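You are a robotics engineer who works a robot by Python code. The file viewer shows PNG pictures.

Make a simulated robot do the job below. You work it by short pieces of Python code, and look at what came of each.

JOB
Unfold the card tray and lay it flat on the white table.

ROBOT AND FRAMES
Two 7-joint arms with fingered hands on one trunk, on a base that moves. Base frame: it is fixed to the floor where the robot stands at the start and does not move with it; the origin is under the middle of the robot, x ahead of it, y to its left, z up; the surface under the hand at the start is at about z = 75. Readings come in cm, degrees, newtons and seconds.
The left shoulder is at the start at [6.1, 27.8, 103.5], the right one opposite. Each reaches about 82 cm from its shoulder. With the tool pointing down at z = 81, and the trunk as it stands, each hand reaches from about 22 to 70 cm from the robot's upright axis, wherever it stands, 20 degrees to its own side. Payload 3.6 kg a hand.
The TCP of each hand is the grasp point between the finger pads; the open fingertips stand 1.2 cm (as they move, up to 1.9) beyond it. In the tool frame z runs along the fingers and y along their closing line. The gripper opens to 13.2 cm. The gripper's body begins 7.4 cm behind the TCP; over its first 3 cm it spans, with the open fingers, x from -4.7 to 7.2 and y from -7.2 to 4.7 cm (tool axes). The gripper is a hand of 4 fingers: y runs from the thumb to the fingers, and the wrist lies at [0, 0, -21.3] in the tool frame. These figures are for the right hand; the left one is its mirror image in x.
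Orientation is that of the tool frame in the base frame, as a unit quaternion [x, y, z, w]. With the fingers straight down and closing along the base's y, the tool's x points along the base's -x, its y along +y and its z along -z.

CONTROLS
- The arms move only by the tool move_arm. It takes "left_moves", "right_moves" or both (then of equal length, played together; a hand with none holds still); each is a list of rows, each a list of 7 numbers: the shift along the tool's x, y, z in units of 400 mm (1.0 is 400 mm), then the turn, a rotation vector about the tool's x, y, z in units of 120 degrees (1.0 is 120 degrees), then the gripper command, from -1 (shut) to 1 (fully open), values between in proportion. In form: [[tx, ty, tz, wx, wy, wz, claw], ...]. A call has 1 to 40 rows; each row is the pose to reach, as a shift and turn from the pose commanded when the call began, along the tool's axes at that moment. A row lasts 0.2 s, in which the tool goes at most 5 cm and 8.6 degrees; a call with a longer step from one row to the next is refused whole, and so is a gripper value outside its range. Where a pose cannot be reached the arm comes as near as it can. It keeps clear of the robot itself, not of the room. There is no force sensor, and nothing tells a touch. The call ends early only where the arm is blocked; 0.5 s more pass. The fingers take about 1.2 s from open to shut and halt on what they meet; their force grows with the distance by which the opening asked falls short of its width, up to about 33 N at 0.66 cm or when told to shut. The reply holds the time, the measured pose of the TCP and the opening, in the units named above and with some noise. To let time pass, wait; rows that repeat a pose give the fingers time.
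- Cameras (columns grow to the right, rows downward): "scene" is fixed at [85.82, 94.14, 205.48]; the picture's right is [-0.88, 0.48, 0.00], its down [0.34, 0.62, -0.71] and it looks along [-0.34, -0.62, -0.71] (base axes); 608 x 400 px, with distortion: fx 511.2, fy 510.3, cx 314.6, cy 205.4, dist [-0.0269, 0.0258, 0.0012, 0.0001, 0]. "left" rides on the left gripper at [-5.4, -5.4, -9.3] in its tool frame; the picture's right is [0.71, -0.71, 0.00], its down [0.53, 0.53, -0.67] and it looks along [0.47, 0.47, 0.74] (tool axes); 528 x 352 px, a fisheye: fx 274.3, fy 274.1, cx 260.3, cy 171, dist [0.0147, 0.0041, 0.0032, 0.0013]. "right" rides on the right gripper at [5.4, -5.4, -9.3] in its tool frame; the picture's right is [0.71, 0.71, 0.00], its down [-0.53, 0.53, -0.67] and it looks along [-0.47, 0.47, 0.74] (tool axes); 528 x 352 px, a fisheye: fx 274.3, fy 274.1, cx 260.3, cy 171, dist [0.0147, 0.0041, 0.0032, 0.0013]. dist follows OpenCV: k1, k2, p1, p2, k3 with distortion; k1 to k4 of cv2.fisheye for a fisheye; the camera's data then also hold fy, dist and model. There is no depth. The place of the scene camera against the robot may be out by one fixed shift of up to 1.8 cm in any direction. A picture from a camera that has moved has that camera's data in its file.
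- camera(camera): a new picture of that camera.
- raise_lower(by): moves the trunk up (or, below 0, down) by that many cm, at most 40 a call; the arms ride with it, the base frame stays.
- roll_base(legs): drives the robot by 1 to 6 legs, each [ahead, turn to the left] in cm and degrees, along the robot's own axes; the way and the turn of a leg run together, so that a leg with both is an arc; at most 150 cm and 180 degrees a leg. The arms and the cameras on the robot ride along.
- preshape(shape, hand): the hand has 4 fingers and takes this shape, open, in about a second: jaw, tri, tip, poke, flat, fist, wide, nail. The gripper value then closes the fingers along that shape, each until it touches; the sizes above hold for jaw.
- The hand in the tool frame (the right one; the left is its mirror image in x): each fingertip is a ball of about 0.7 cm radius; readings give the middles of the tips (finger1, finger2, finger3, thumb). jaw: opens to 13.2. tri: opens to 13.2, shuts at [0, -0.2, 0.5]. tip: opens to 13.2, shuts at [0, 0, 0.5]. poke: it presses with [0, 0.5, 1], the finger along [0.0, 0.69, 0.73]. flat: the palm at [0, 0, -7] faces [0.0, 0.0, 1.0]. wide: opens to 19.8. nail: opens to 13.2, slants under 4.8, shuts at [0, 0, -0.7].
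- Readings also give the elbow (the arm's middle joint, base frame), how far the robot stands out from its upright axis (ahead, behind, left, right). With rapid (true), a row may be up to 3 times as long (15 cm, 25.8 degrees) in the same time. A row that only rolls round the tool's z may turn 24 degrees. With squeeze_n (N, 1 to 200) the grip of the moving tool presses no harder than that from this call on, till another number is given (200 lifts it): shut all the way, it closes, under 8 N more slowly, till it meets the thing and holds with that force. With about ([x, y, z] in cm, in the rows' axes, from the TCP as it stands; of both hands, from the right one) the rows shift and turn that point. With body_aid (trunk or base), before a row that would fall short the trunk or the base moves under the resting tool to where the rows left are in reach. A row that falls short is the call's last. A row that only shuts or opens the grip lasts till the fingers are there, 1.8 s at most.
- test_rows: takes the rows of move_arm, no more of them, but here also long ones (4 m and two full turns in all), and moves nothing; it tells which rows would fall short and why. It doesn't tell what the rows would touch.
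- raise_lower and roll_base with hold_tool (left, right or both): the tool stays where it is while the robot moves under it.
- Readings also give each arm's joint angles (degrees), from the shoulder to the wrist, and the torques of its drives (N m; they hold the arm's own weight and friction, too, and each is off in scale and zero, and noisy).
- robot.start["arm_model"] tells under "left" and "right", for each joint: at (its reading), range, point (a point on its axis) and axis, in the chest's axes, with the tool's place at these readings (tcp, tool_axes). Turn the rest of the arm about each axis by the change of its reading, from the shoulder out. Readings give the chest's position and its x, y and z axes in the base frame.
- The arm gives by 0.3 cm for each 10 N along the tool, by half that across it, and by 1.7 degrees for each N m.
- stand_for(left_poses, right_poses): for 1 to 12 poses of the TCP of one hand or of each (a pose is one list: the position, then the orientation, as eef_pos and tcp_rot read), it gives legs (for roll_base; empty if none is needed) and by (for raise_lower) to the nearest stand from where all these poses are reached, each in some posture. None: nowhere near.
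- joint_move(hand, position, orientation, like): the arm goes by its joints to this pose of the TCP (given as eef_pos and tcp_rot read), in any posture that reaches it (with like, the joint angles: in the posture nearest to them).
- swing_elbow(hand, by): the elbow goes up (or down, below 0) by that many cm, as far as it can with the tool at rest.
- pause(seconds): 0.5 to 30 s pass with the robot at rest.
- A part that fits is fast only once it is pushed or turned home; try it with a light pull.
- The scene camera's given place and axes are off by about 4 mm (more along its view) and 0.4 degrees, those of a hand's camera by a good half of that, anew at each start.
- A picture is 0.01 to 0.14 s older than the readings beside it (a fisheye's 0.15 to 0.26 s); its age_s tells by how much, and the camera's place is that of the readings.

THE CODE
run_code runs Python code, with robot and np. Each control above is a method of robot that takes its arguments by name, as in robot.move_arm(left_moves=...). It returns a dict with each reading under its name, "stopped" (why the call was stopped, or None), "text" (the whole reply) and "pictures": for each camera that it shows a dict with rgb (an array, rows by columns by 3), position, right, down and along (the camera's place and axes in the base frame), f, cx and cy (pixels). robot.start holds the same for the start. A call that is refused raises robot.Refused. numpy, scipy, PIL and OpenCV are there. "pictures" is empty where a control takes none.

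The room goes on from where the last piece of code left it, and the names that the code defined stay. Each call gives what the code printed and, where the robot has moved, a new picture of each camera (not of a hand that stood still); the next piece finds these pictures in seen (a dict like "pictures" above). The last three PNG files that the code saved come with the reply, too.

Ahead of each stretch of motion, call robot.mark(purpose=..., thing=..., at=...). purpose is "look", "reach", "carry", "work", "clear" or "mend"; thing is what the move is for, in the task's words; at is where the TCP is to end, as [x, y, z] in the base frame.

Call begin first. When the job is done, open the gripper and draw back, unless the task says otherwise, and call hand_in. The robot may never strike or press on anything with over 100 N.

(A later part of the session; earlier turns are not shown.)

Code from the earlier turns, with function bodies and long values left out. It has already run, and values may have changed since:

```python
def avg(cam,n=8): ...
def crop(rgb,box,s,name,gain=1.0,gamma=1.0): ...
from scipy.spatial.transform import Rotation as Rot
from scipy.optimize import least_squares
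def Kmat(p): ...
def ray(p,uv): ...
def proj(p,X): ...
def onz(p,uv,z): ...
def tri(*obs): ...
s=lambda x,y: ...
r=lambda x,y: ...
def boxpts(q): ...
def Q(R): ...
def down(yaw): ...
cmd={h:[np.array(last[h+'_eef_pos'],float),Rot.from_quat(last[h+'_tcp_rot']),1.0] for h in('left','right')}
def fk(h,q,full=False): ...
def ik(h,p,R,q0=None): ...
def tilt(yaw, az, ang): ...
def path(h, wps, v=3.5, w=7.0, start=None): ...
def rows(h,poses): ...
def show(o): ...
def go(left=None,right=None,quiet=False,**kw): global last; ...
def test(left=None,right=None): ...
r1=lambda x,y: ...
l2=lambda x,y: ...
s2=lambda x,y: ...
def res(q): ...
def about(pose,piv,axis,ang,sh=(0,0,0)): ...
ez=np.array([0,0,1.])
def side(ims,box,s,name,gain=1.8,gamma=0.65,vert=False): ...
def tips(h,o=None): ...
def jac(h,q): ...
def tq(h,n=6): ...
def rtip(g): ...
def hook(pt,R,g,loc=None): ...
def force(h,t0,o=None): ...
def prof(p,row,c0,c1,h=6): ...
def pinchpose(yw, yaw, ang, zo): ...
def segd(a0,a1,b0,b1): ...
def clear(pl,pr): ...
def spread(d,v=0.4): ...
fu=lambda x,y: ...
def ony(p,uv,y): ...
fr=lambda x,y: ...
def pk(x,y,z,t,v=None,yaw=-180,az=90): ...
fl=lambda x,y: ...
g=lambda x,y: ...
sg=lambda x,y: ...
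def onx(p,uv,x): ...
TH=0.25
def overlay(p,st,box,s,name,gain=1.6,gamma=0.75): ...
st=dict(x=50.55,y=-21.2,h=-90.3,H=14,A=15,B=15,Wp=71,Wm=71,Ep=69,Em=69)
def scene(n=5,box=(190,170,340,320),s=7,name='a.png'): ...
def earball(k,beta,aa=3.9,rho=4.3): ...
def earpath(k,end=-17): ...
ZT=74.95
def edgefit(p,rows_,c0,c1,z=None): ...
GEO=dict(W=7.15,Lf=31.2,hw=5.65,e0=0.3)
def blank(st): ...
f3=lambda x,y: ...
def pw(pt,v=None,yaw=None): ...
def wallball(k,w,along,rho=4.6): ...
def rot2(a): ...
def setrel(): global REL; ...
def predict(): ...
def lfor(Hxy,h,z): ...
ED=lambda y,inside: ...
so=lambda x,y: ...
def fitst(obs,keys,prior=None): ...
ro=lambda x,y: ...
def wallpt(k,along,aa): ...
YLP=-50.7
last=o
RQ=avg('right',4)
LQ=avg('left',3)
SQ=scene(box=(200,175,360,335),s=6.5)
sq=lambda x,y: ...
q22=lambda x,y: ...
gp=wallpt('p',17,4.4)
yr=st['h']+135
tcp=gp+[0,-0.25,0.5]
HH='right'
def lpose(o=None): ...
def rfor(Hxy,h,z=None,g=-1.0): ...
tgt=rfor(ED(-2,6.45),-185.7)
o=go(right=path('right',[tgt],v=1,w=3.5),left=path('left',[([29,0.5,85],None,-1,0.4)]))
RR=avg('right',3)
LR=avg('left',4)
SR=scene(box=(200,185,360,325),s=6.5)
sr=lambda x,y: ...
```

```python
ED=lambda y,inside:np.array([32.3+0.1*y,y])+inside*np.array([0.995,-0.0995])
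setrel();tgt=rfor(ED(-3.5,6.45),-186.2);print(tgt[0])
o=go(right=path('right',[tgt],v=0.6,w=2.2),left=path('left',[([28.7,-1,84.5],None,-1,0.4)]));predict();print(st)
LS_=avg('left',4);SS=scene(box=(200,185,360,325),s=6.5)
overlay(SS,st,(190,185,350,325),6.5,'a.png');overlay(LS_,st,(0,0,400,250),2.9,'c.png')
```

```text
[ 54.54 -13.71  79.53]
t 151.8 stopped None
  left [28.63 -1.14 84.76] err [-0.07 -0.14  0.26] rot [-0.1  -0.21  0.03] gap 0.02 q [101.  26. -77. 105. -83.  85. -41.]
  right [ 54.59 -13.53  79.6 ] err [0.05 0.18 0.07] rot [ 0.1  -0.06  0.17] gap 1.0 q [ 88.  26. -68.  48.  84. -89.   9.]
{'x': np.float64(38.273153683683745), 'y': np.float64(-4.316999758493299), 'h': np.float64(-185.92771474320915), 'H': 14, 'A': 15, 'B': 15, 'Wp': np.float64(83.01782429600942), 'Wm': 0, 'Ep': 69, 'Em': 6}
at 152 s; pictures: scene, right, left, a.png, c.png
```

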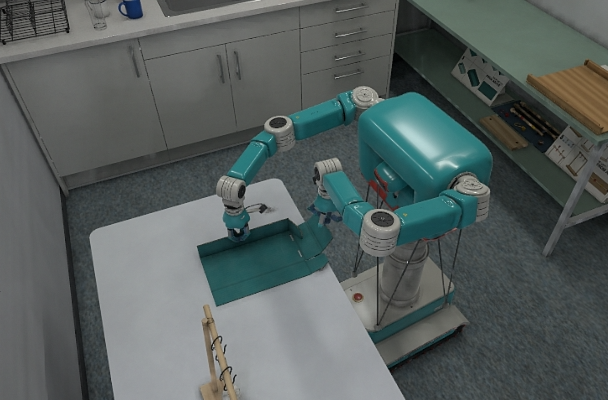

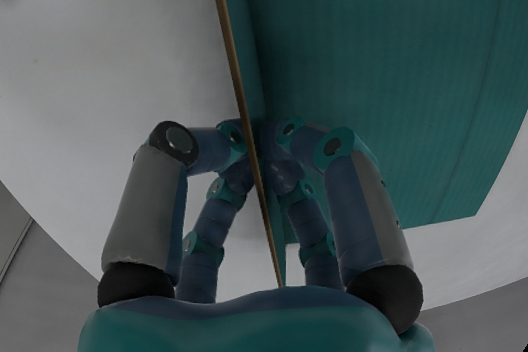

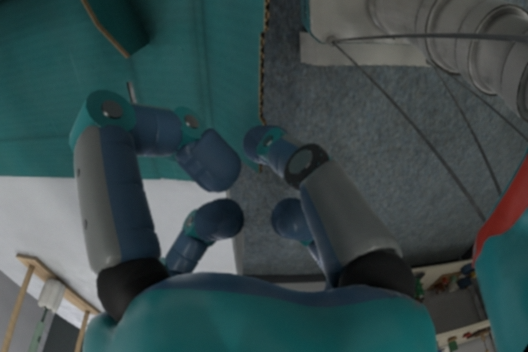

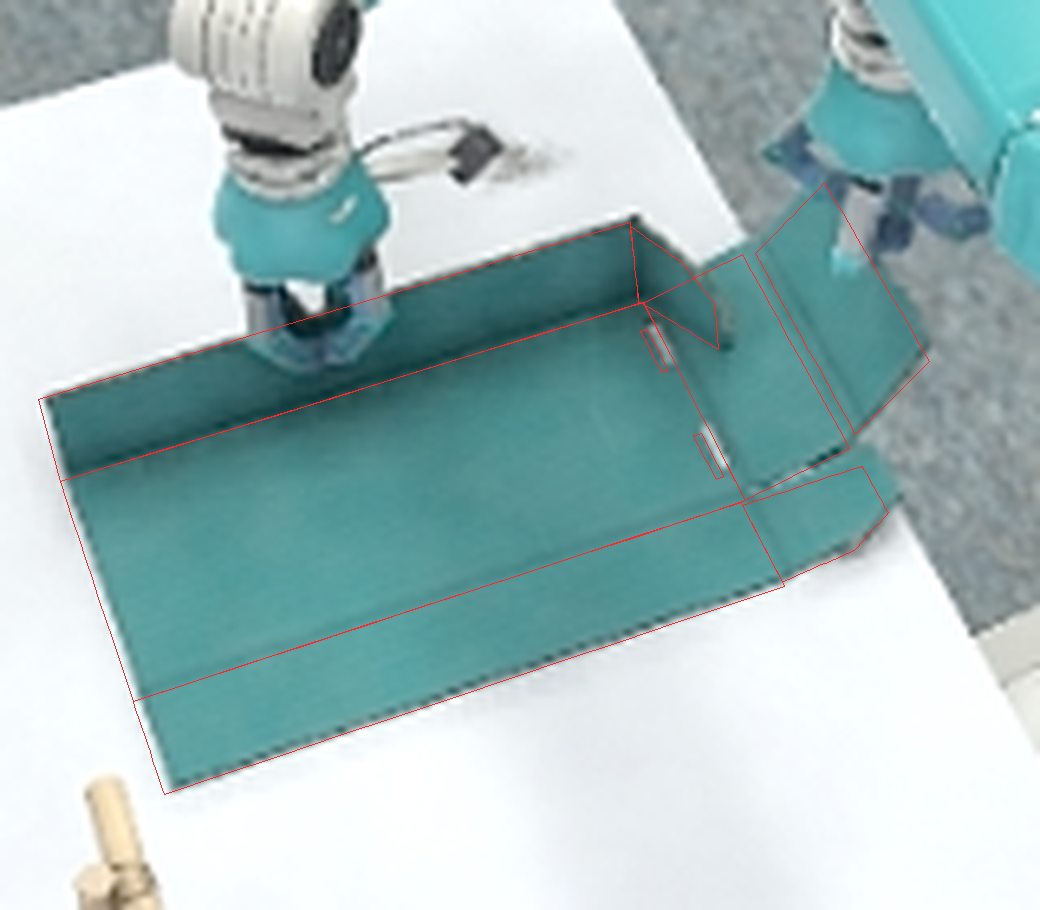

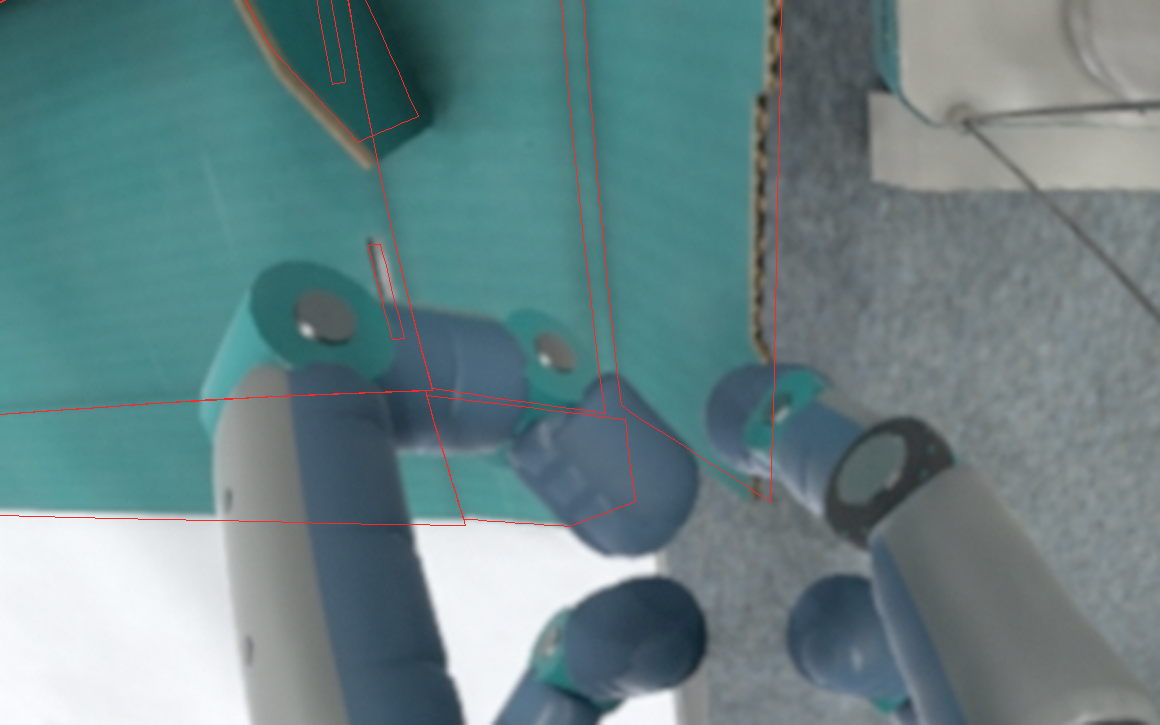

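```python
LT=np.array([0,0.1,0.55]);LOFF=np.array([0.05,0.15,-0.25])
def lw(pt,v=None,R=None):
    R=R if R is not None else down(YLP);w=(np.array(pt,float)+LOFF-R.apply(LT),R,-1.0);return w+((v,) if v else ())
def endball(H,A,B,rho=4.3,vv=-1.0,panel='flap'):
    h=np.radians(st['h']);u=np.array([np.cos(h),np.sin(h),0]);v=np.array([-u[1],u[0],0]);o=np.array([st['x'],st['y'],ZT+TH])+v*vv
    d=lambda a:u*np.cos(np.radians(a))+ez*np.sin(np.radians(a))
    if panel=='end':return o+rho*d(H)+0.66*d(H+90)
    return o+5.8*d(H)+.62*d(H+A)+rho*d(H+A+B)+0.66*d(H+A+B+90)
pth=path('left',[lw(endball(19,18,18),1.6)]+[lw(endball(14*k,15*k,15*k),1.2) for k in(1,.75,.5,.25,0)]+[lw(endball(0,0,-8),.7),lw(endball(0,0,-15),.6)])
robot.mark(purpose='work',thing='inner flap of the card tray, bent back flat',at=list(pth[-1][0]))
o=go(left=pth);print(tips('left')[3],endball(0,0,-15),o['left_fingertips'][3])
LT_=avg('left',3);ST=scene(box=(260,195,360,295),s=10)
overlay(ST,dict(st,H=0,A=0,B=-15),(260,195,360,295),10,'a.png');overlay(LT_,dict(st,H=0,A=0,B=-15),(0,0,400,250),2.9,'c.png')
```

```text
t 155.3 stopped None
  left [27.65 -2.18 75.37] err [-0.01 -0.05  0.35] rot [-0.1  -0.21  0.03] gap 0.02 q [ 94.  20. -86. 103. -94.  77. -39.]
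  right [ 54.58 -13.53  79.57] err [0.04 0.18 0.04] rot [ 0.1  -0.06  0.17] gap 1.12 q [ 88.  26. -69.  48.  84. -89.   8.]
[27.61 -2.15 74.84] [27.69 -2.21 74.72] [0.05, -0.01, 0.53]
at 155 s; pictures: scene, left, a.png, c.png
```

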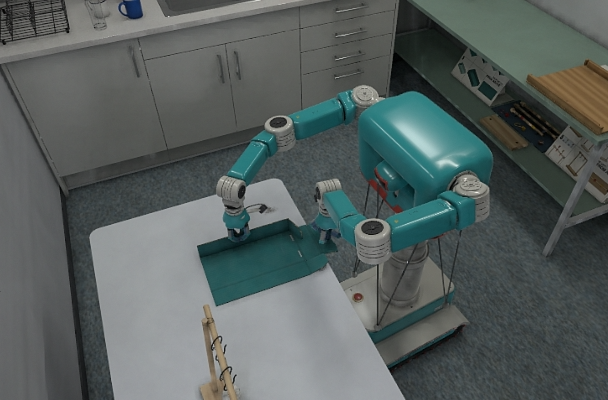

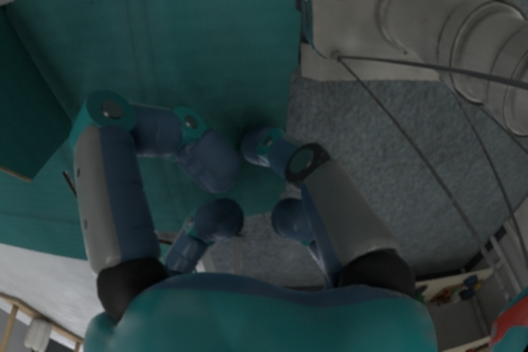

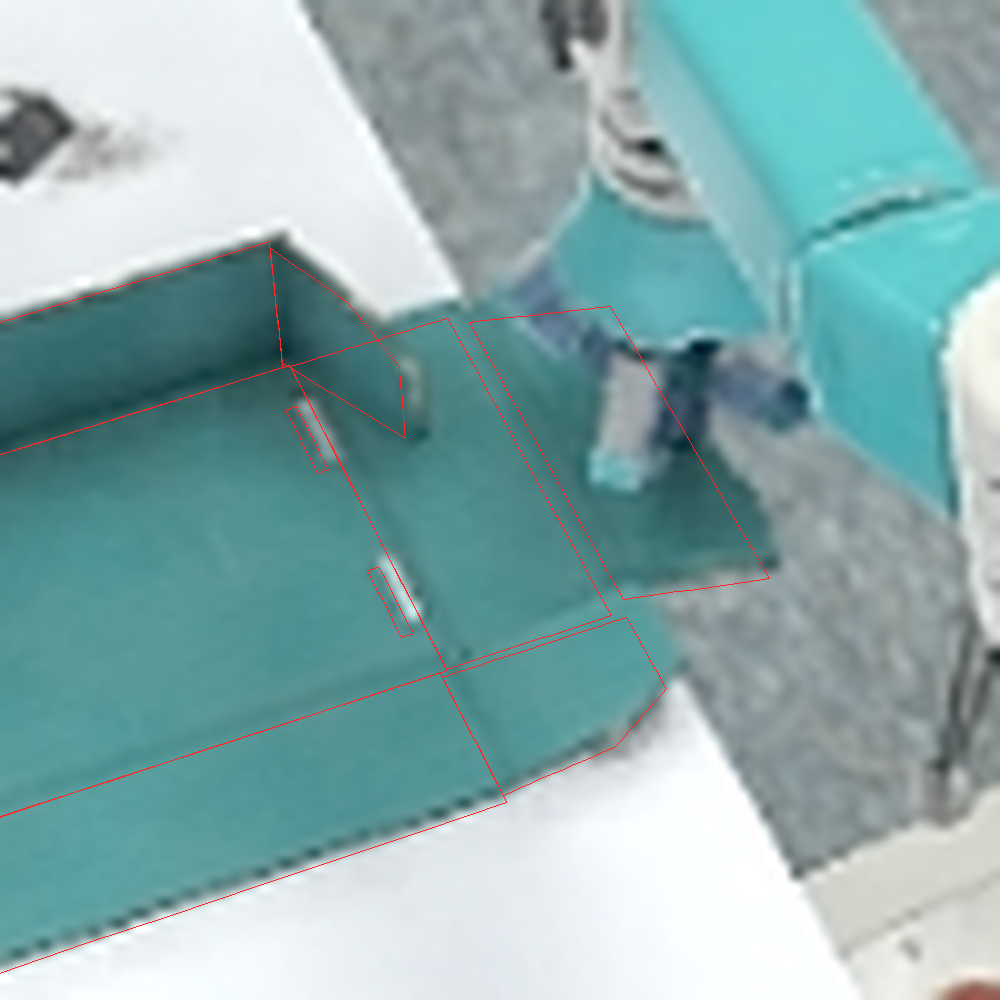

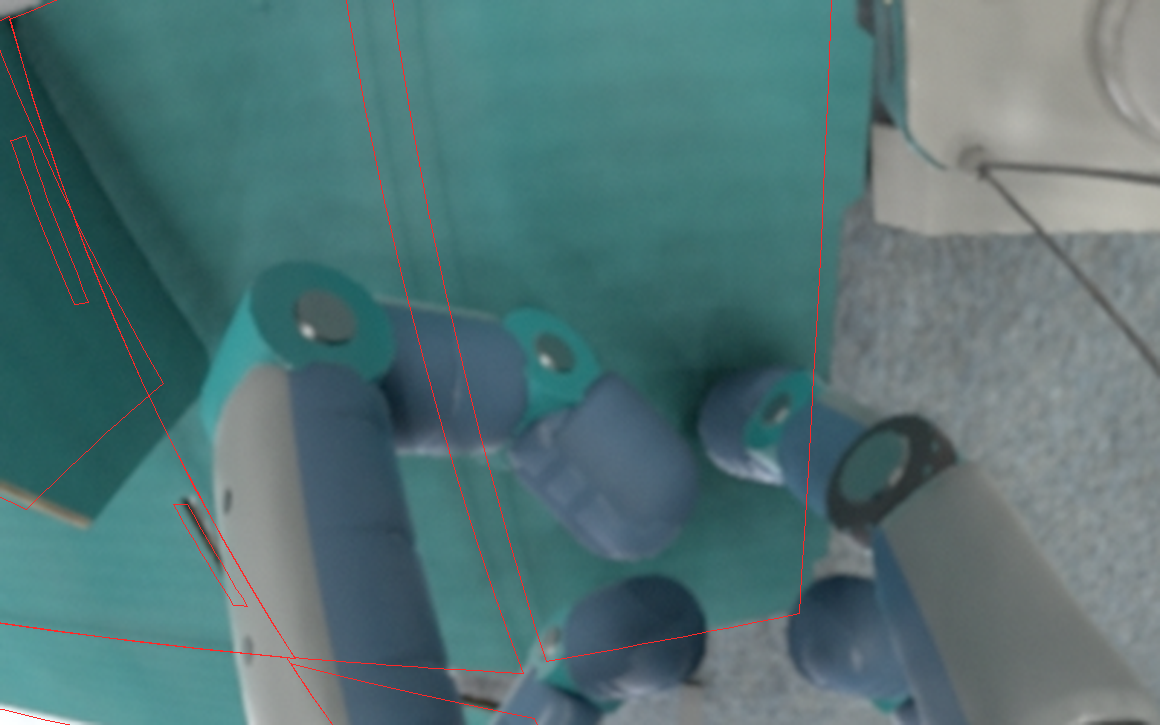

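```python
GEO.update(lw=6.0,le=6.9)
def blank(st):
    h=np.radians(st['h']);u=np.array([np.cos(h),np.sin(h),0]);v=np.array([-u[1],u[0],0]);z=np.array([0,0,1.]);o=np.array([st['x'],st['y'],ZT+TH])
    Pn={};W=GEO['W'];Lf=GEO['Lf'];hw=GEO['hw'];le=GEO['le']
    Pn['floor']=[o+v*W,o-v*W,o-v*W-u*Lf,o+v*W-u*Lf]
    def d(a):return u*np.cos(np.radians(a))+z*np.sin(np.radians(a))
    A=o+GEO['lw']*d(st['H']);B=A+0.62*d(st['H']+st['A']);E=B+5.5*d(st['H']+st['A']+st['B'])
    Pn['end']=[o+v*7.15,o-v*7.15,A-v*7.15,A+v*7.15];Pn['flap']=[B+v*6.68,B-v*6.68,E-v*6.68,E+v*6.68]
    Pn['slot1']=[o-u*.45+v*2.3,o-u*.45+v*5.35,o-u*.85+v*5.35,o-u*.85+v*2.3];Pn['slot2']=[o-u*.45-v*2.3,o-u*.45-v*5.35,o-u*.85-v*5.35,o-u*.85-v*2.3]
    for sg_,k in((1,'p'),(-1,'m')):
        w=np.radians(st['W'+k]);a=sg_*v*np.cos(w)+z*np.sin(w);n=-sg_*v*np.sin(w)+z*np.cos(w);c=o+sg_*v*W-u*0.25
        Pn['wall'+k]=[c,c+a*hw,c+a*hw-u*(Lf-.25),c-u*(Lf-.25)]
        b=np.radians(st['E'+k]);e=u*np.cos(b)+n*np.sin(b)
        Pn['ear'+k]=[c+a*.2,c+a*(hw-.3),c+a*(hw-.35)+e*4.1,c+a*3.8+e*le,c+a*.5+e*le]
        Pn['fr'+k]=(c,a,n,u)
    return Pn
def endball(H,A,B,rho=4.3,vv=-1.0,panel='flap'):
    h=np.radians(st['h']);u=np.array([np.cos(h),np.sin(h),0]);v=np.array([-u[1],u[0],0]);o=np.array([st['x'],st['y'],ZT+TH])+v*vv
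    d=lambda a:u*np.cos(np.radians(a))+ez*np.sin(np.radians(a))
    if panel=='end':return o+rho*d(H)+0.66*d(H+90)
    return o+GEO['lw']*d(H)+.62*d(H+A)+rho*d(H+A+B)+0.66*d(H+A+B+90)
st['x']-=0.12;setrel()
uo=np.array([-0.995,0.0995,0])
def slide(d):
    st['x']+=d*uo[0];st['y']+=d*uo[1];return (cmd['right'][0]+d*uo,None,None)
robot.mark(purpose='work',thing='rim of the card tray, bent back flat',at=list(endball(0,-15,-13)+1.2*uo))
r_end=slide(1.2)
pR=[tuple(cmd['right'])]+path('right',[r_end+(0.45,)])
pL=path('left',[lw(endball(0,0,0)-0.8*uo,1.3),lw(endball(0,0,2),0.3)]+[lw(endball(0,a,b),0.7) for a,b in[(-5,-5),(-10,-10),(-15,-13)]])
o=go(left=pL,right=pR);print(tips('left')[3],endball(0,-15,-13));predict()
LU=avg('left',3);overlay(LU,dict(st,H=0,A=-15,B=-13),(0,0,400,250),2.9,'b.png')
o=go(left=path('left',[lw(endball(0,0,0),1.0),lw(endball(14,0,0,2.5)+[0,0,1.5],1.3)]))
LV=avg('left',4);SV=scene(box=(260,195,360,295),s=10)
overlay(SV,dict(st,H=14,A=0,B=0),(260,195,360,295),10,'a.png');overlay(LV,dict(st,H=14,A=0,B=0),(0,0,400,250),2.9,'c.png')
```

```text
t 157.9 stopped None
  left [26.51 -2.06 74.31] err [ 0.12 -0.05  0.41] rot [-0.1  -0.21  0.03] gap 0.02 q [ 93.  20. -88. 105. -96.  76. -36.]
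  right [ 53.55 -13.4   79.62] err [0.2  0.19 0.09] rot [0.16 0.04 0.02] gap 1.0 q [ 87.  28. -68.  54.  84. -89.  12.]
[26.47 -2.03 73.78] [26.41 -2.1  73.6 ]
t 159.8 stopped None
  left [28.47 -2.29 80.37] err [-0.12 -0.15  0.52] rot [-0.1  -0.21  0.03] gap 0.02 q [ 98.  22. -82. 103. -88.  81. -40.]
  right [ 53.55 -13.39  79.62] err [0.2  0.2  0.09] rot [ 0.1  -0.06  0.02] gap 1.0 q [ 87.  28. -68.  54.  84. -89.  12.]
at 160 s; pictures: scene, right, left, b.png, a.png, c.png
```

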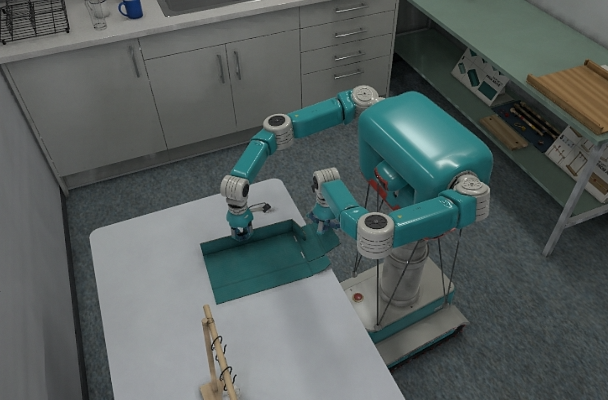

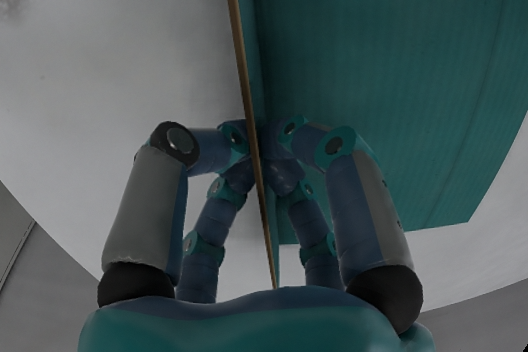

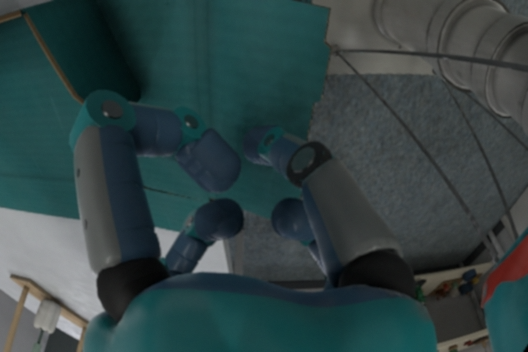

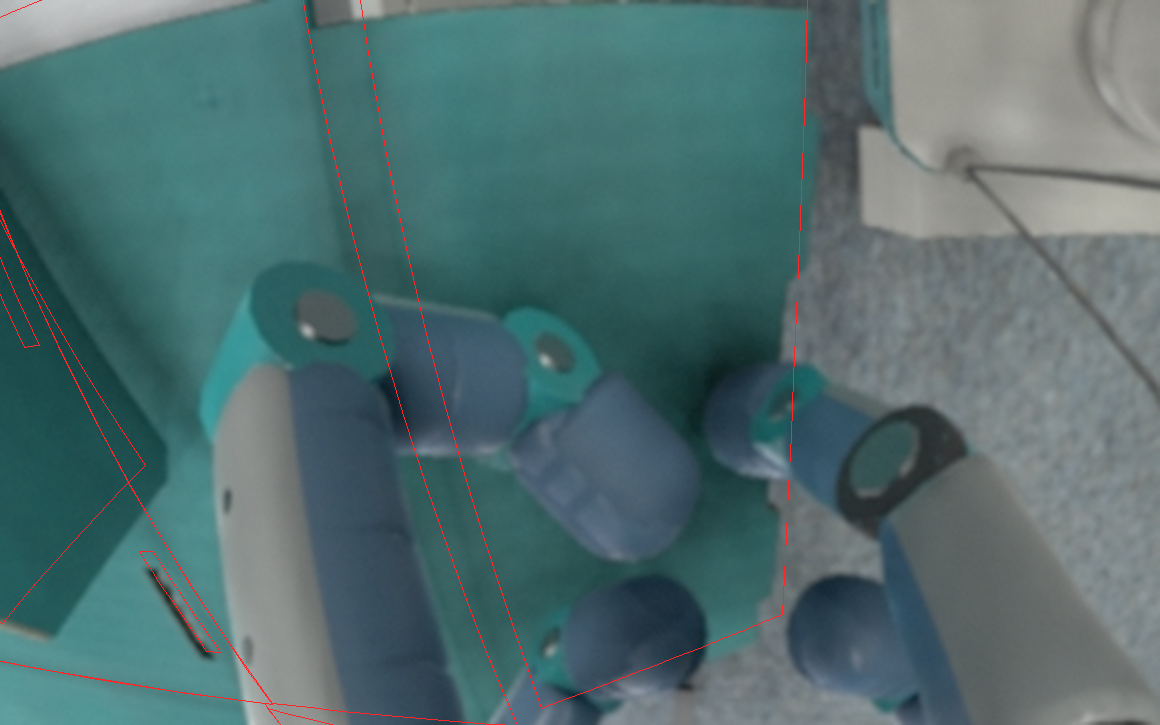

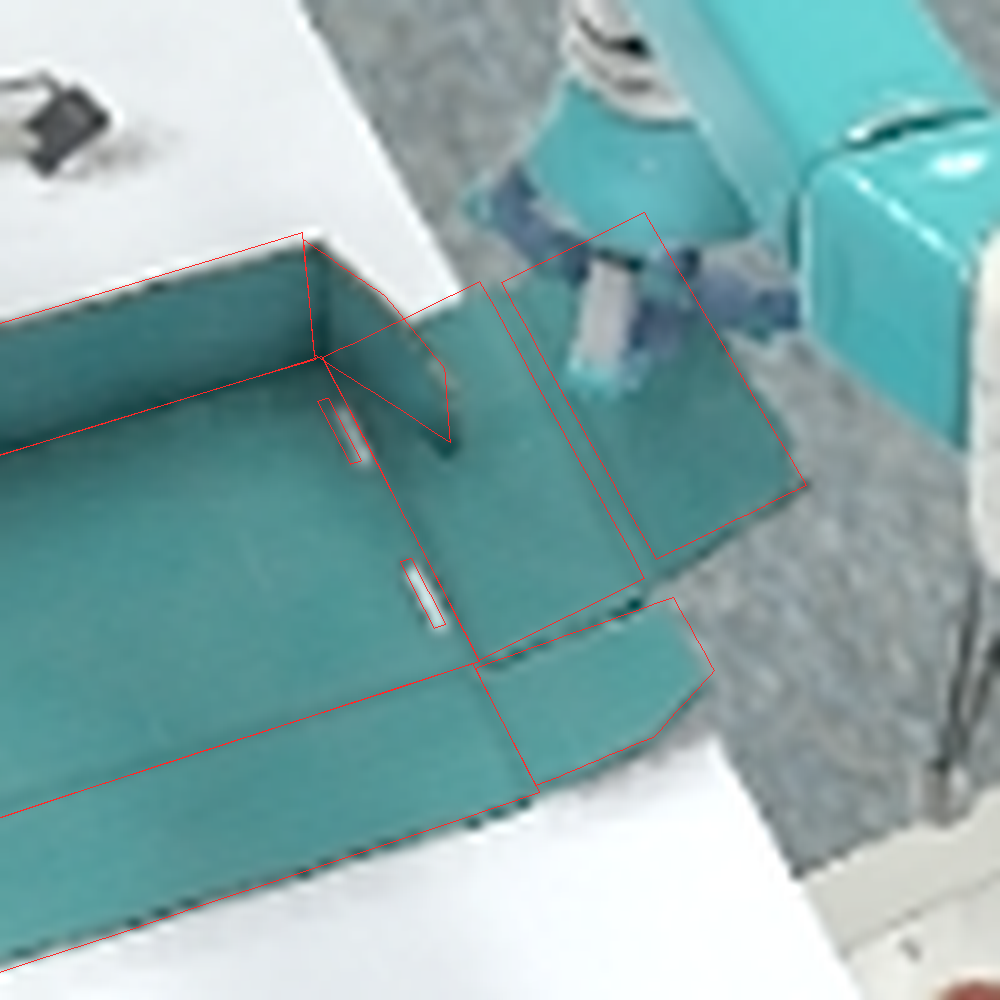

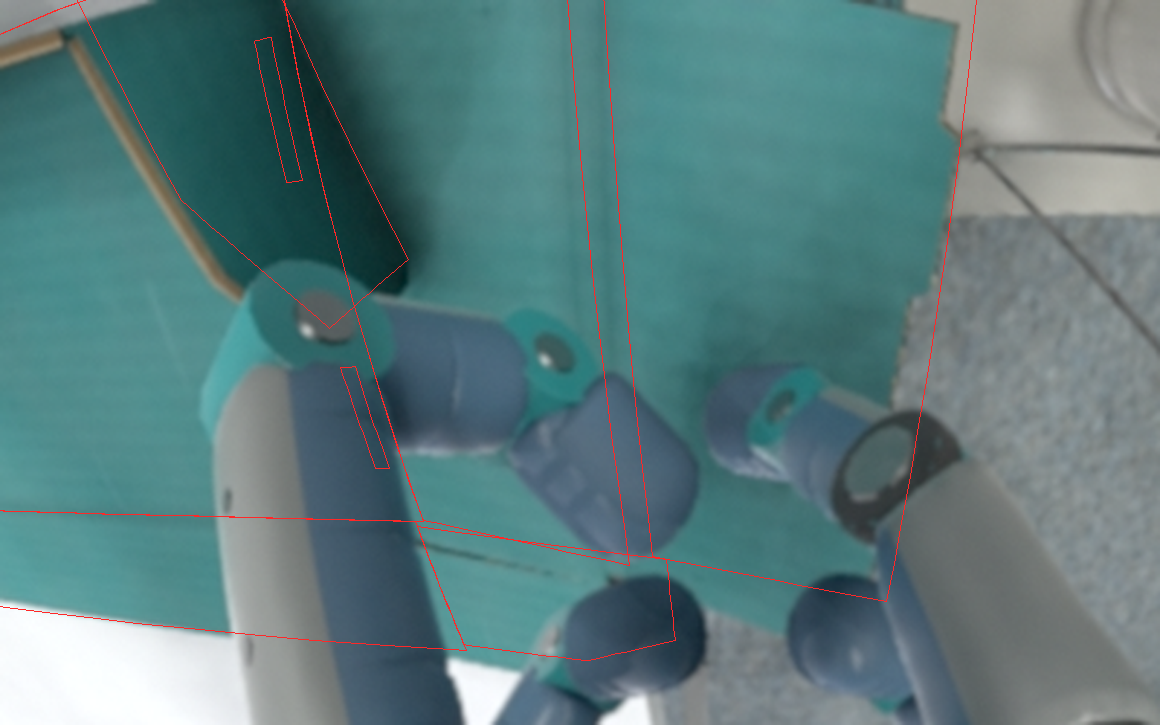

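```python
RV=avg('right',3)
sv=lambda x,y:(260+x/10-.5,195+y/10-.5);q29=lambda x,y:(x/2.9-.5,y/2.9-.5)
st.update(A=0,B=0)
SOFF=np.array([-0.25,-1.5,0.3]);SV['position']=np.array([85.82,94.14,205.48])-SOFF
st.update(fitst([(SV,'flap',2,sv(808,487)),(SV,'wallm',1,sv(535,802)),(SV,'wallp',1,sv(320,243)),(SV,'slot2',2,sv(432,630)),(LV,'flap',3,q29(958,25)),(LV,'wallp',1,q29(62,50)),(LV,'earp',4,q29(405,285)),(RV,'wallm',2,(468,222)),(RV,'floor',3,(279,244.5))],['x','y','h','H','A','Wp','Ep']))
overlay(LV,st,(0,0,400,250),2.9,'c.png');overlay(SV,st,(190,185,350,325),6.5,'a.png')
```

```text
{'x': np.float64(37.56), 'y': np.float64(-3.45), 'h': np.float64(-188.56), 'H': np.float64(20.18), 'A': np.float64(4.78), 'Wp': np.float64(90.12), 'Ep': np.float64(71.51)} [-1.6 -0.6 -1.   0.9 -0.1  1.2 -0.3  1.2  0.2 -0.6 -1.2  0.5  0.5  1.4 -1.7 -3.4 -0.5 -1.5]
at 160 s; pictures: c.png, a.png
```

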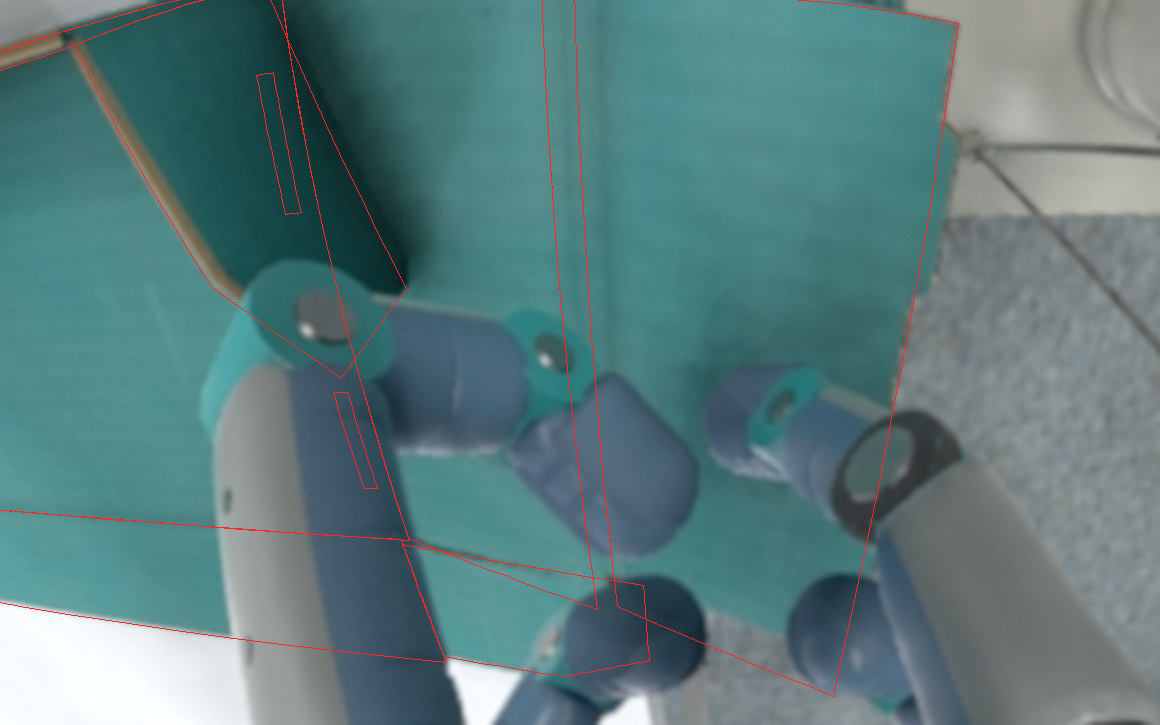

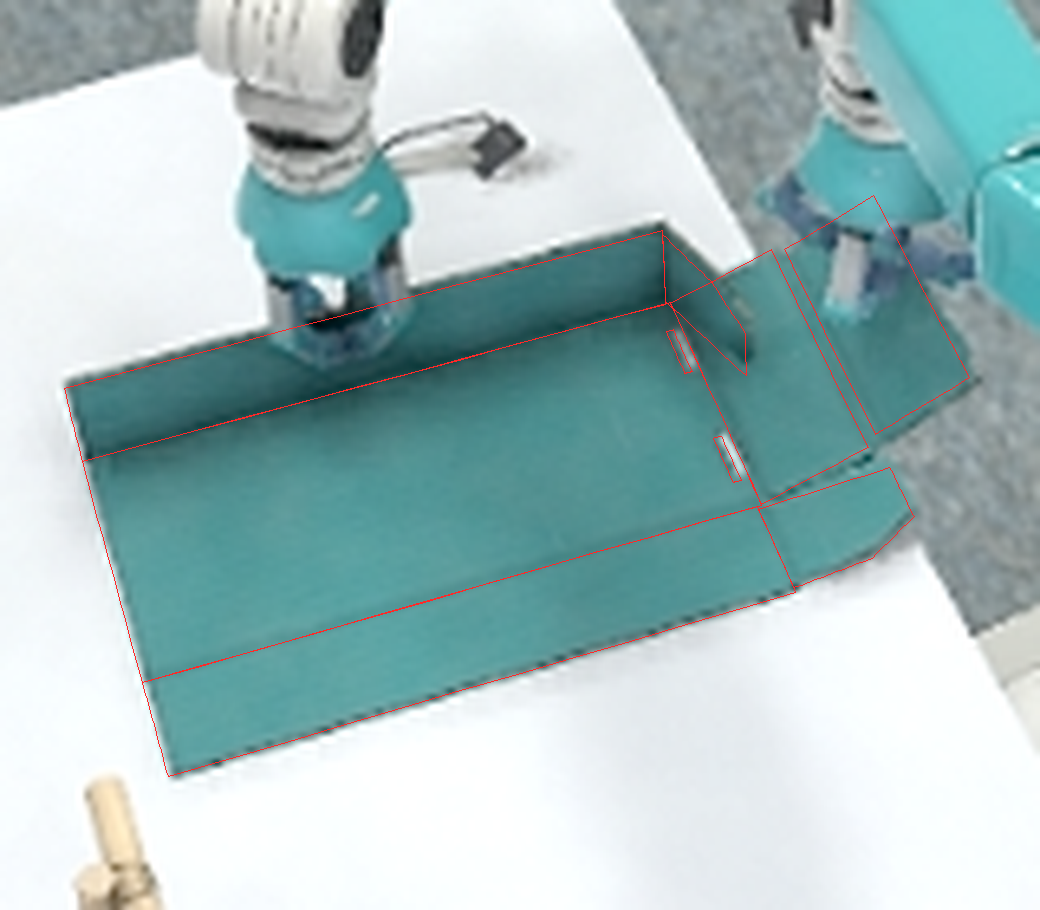

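```python
def fitlines(obs,keys,show_=True):
    # obs: (pic,panel,i,uv) corner or (pic,panel,(i,j),uv) edge
    def rs(q):
        s_=dict(st,**dict(zip(keys,q)));B=blank(s_);e=[]
        for p,pan,i,uv in obs:
            if isinstance(i,int):e+=list(proj(p,B[pan][i])[0]-np.array(uv))
            else:
                a,b=B[pan][i[0]],B[pan][i[1]];o,d=ray(p,uv);nn=np.cross(a-o,b-o);e.append(p['f']*(nn@d)/np.linalg.norm(nn))
        return e
    f=least_squares(rs,[st[k] for k in keys]);
    if show_:print({k:round(float(x),2) for k,x in zip(keys,f.x)},np.round(f.fun,1))
    return dict(zip(keys,f.x))
crop(LV['rgb'],(150,0,350,230),5,'a.png',2.4,.9)
obs=[(SV,'flap',2,sv(808,487)),(SV,'wallm',1,sv(535,802)),(SV,'wallp',1,sv(320,243)),(SV,'slot2',2,sv(432,630)),(SV,'flap',(1,2),sv(700,556)),(LV,'flap',3,q29(958,25)),(LV,'wallp',1,q29(62,50)),(RV,'wallm',2,(468,222)),(RV,'floor',3,(279,244.5))]
obs+=[(LV,'end',(2,3),q29(*uv)) for uv in[(575,100),(590,300)]]+[(LV,'flap',(0,1),q29(*uv)) for uv in[(603,100),(617,300)]]+[(LV,'flap',(2,3),q29(*uv)) for uv in[(945,115),(912,300),(893,400)]]+[(LV,'flap',(0,3),q29(850,2)),(LV,'flap',(1,2),q29(710,610)),(LV,'flap',(1,2),q29(785,635)),(LV,'end',(1,2),q29(420,543)),(LV,'end',(1,2),q29(550,571)),(LV,'wallm',(1,2),q29(5,606)),(LV,'wallm',(1,2),q29(225,636))]
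st.update(fitlines(obs,['x','y','h','H','B','Wp'],));overlay(LV,st,(0,0,400,250),2.9,'c.png')
```

```text
{'x': 37.61, 'y': -3.37, 'h': -188.62, 'H': 10.26, 'B': 10.42, 'Wp': 89.07} [-0.9  1.6 -1.1  1.2 -0.2  1.2 -0.4  1.5 -0.6  0.2 -1.  -1.8  0.3 -1.5 -3.2  0.1 -1.4 -0.1  1.4  1.9 -0.5  0.1 -0.5 -0.6 -0.6  0.6 -1.2 -0.2  0.2 -0.4  0.9]
at 160 s; pictures: a.png, c.png
```

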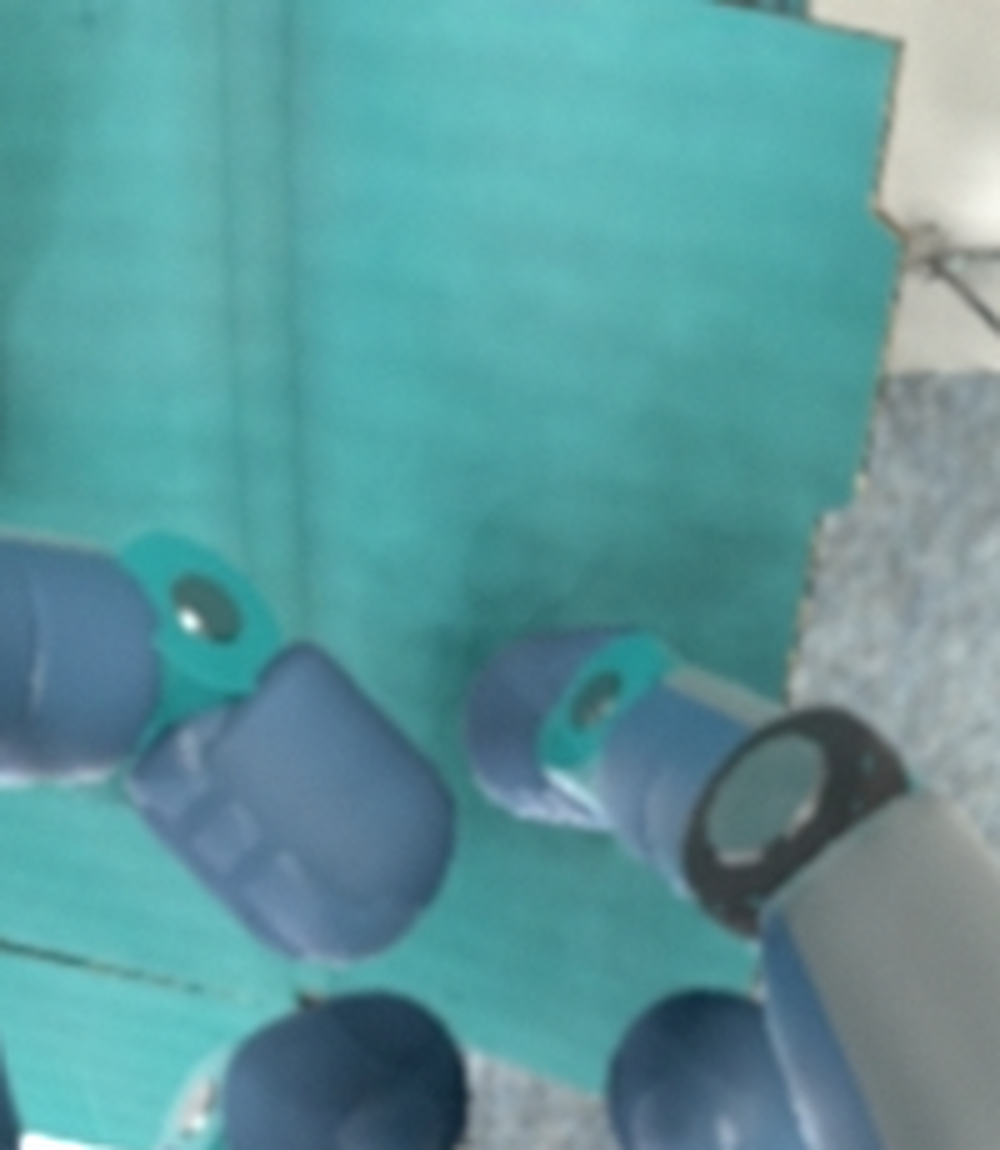

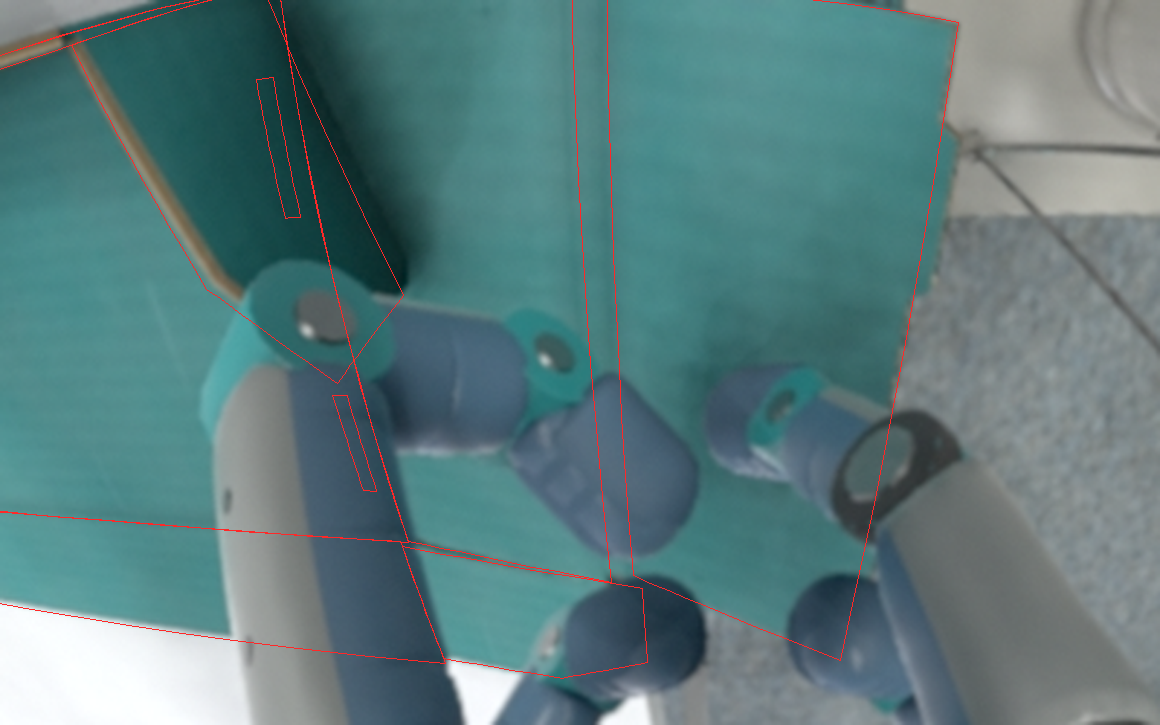

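```python
S=scene(6,(170,170,370,330),6,'a.png')
overlay(S,st,(170,170,370,330),6,'a.png')
Lp=avg('left',4);Rp=avg('right',4)
overlay(Lp,st,(0,0,528,352),2,'b.png');overlay(Rp,st,(0,0,528,352),2,'c.png')
print(GEO,LT,LOFF,YLP,uo);show(last);print(tips('left'),tips('right'))
```

```text
{'W': 7.2, 'Lf': 31.2, 'hw': 5.65, 'e0': 0.3, 'lw': 6.0, 'le': 6.9} [0.   0.1  0.55] [ 0.05  0.15 -0.25] -50.7 [-0.99  0.1   0.  ]
t 159.8 stopped None
  left [28.47 -2.29 80.37] err [-0.12 -0.15  0.52] rot [-0.1  -0.21  0.03] gap 0.02 q [ 98.  22. -82. 103. -88.  81. -40.]
  right [ 53.55 -13.39  79.62] err [0.2  0.2  0.09] rot [ 0.1  -0.06  0.02] gap 1.0 q [ 87.  28. -68.  54.  84. -89.  12.]
[[29.69 -3.76 83.02]
 [29.92 -1.09 82.98]
 [27.29 -0.76 83.03]
 [28.43 -2.26 79.84]] [[ 53.12 -12.75  79.35]
 [ 54.36 -12.96  79.2 ]
 [ 53.89 -14.04  79.21]
 [ 52.71 -13.81  79.31]]
at 160 s; pictures: a.png, b.png, c.png
```

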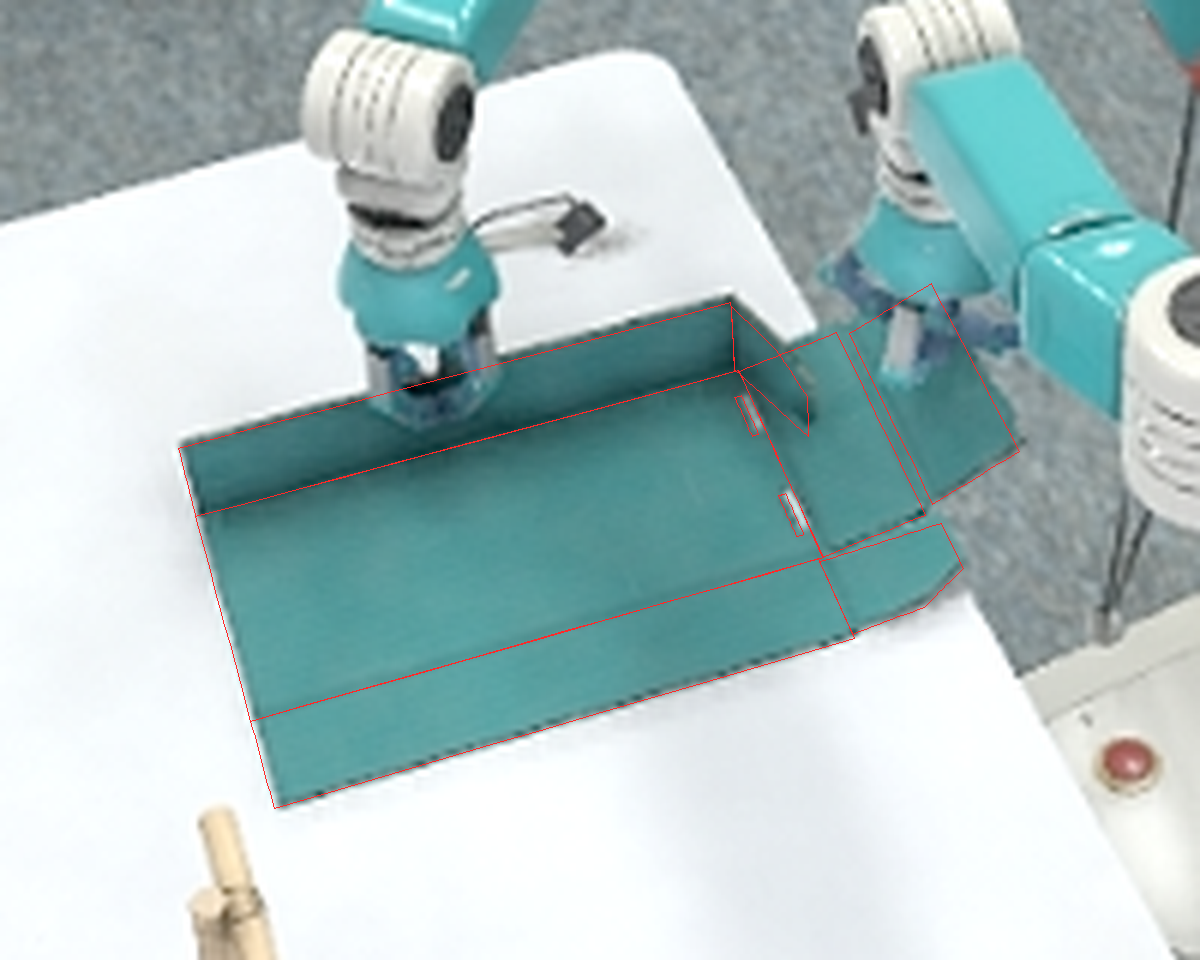

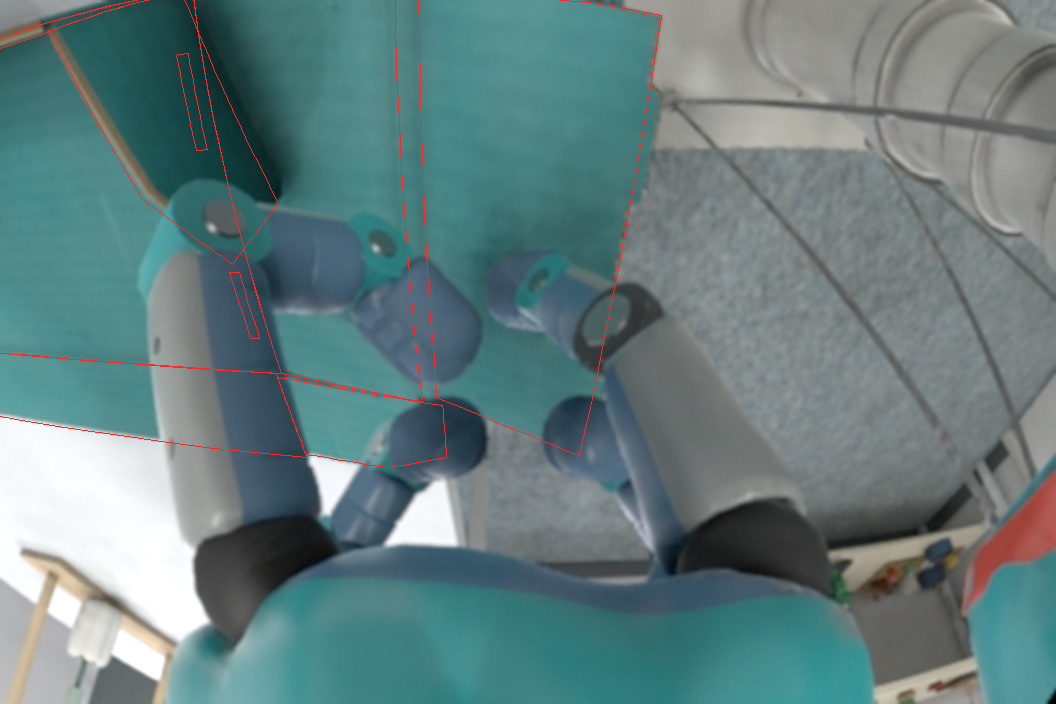

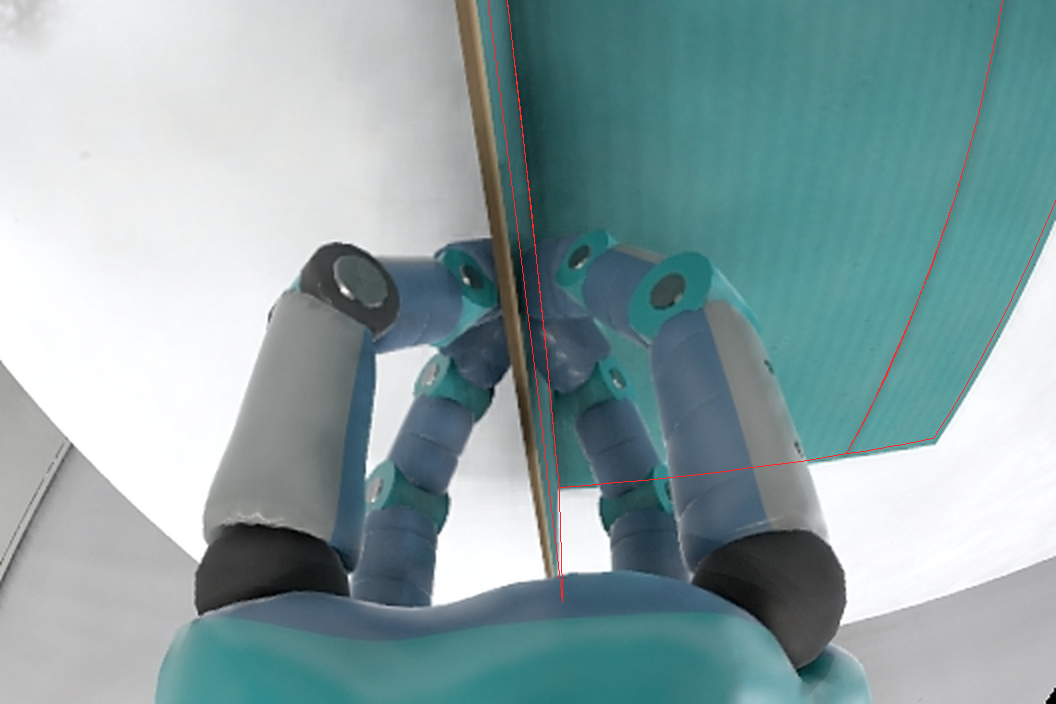

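```python
S=scene(10,(295,210,350,285),14,'a.png')
overlay(S,st,(295,210,350,285),14,'b.png')
crop(Lp['rgb'],(180,0,380,130),5,'c.png',1.6,0.7)
```

```text
at 160 s; pictures: a.png, b.png, c.png
```

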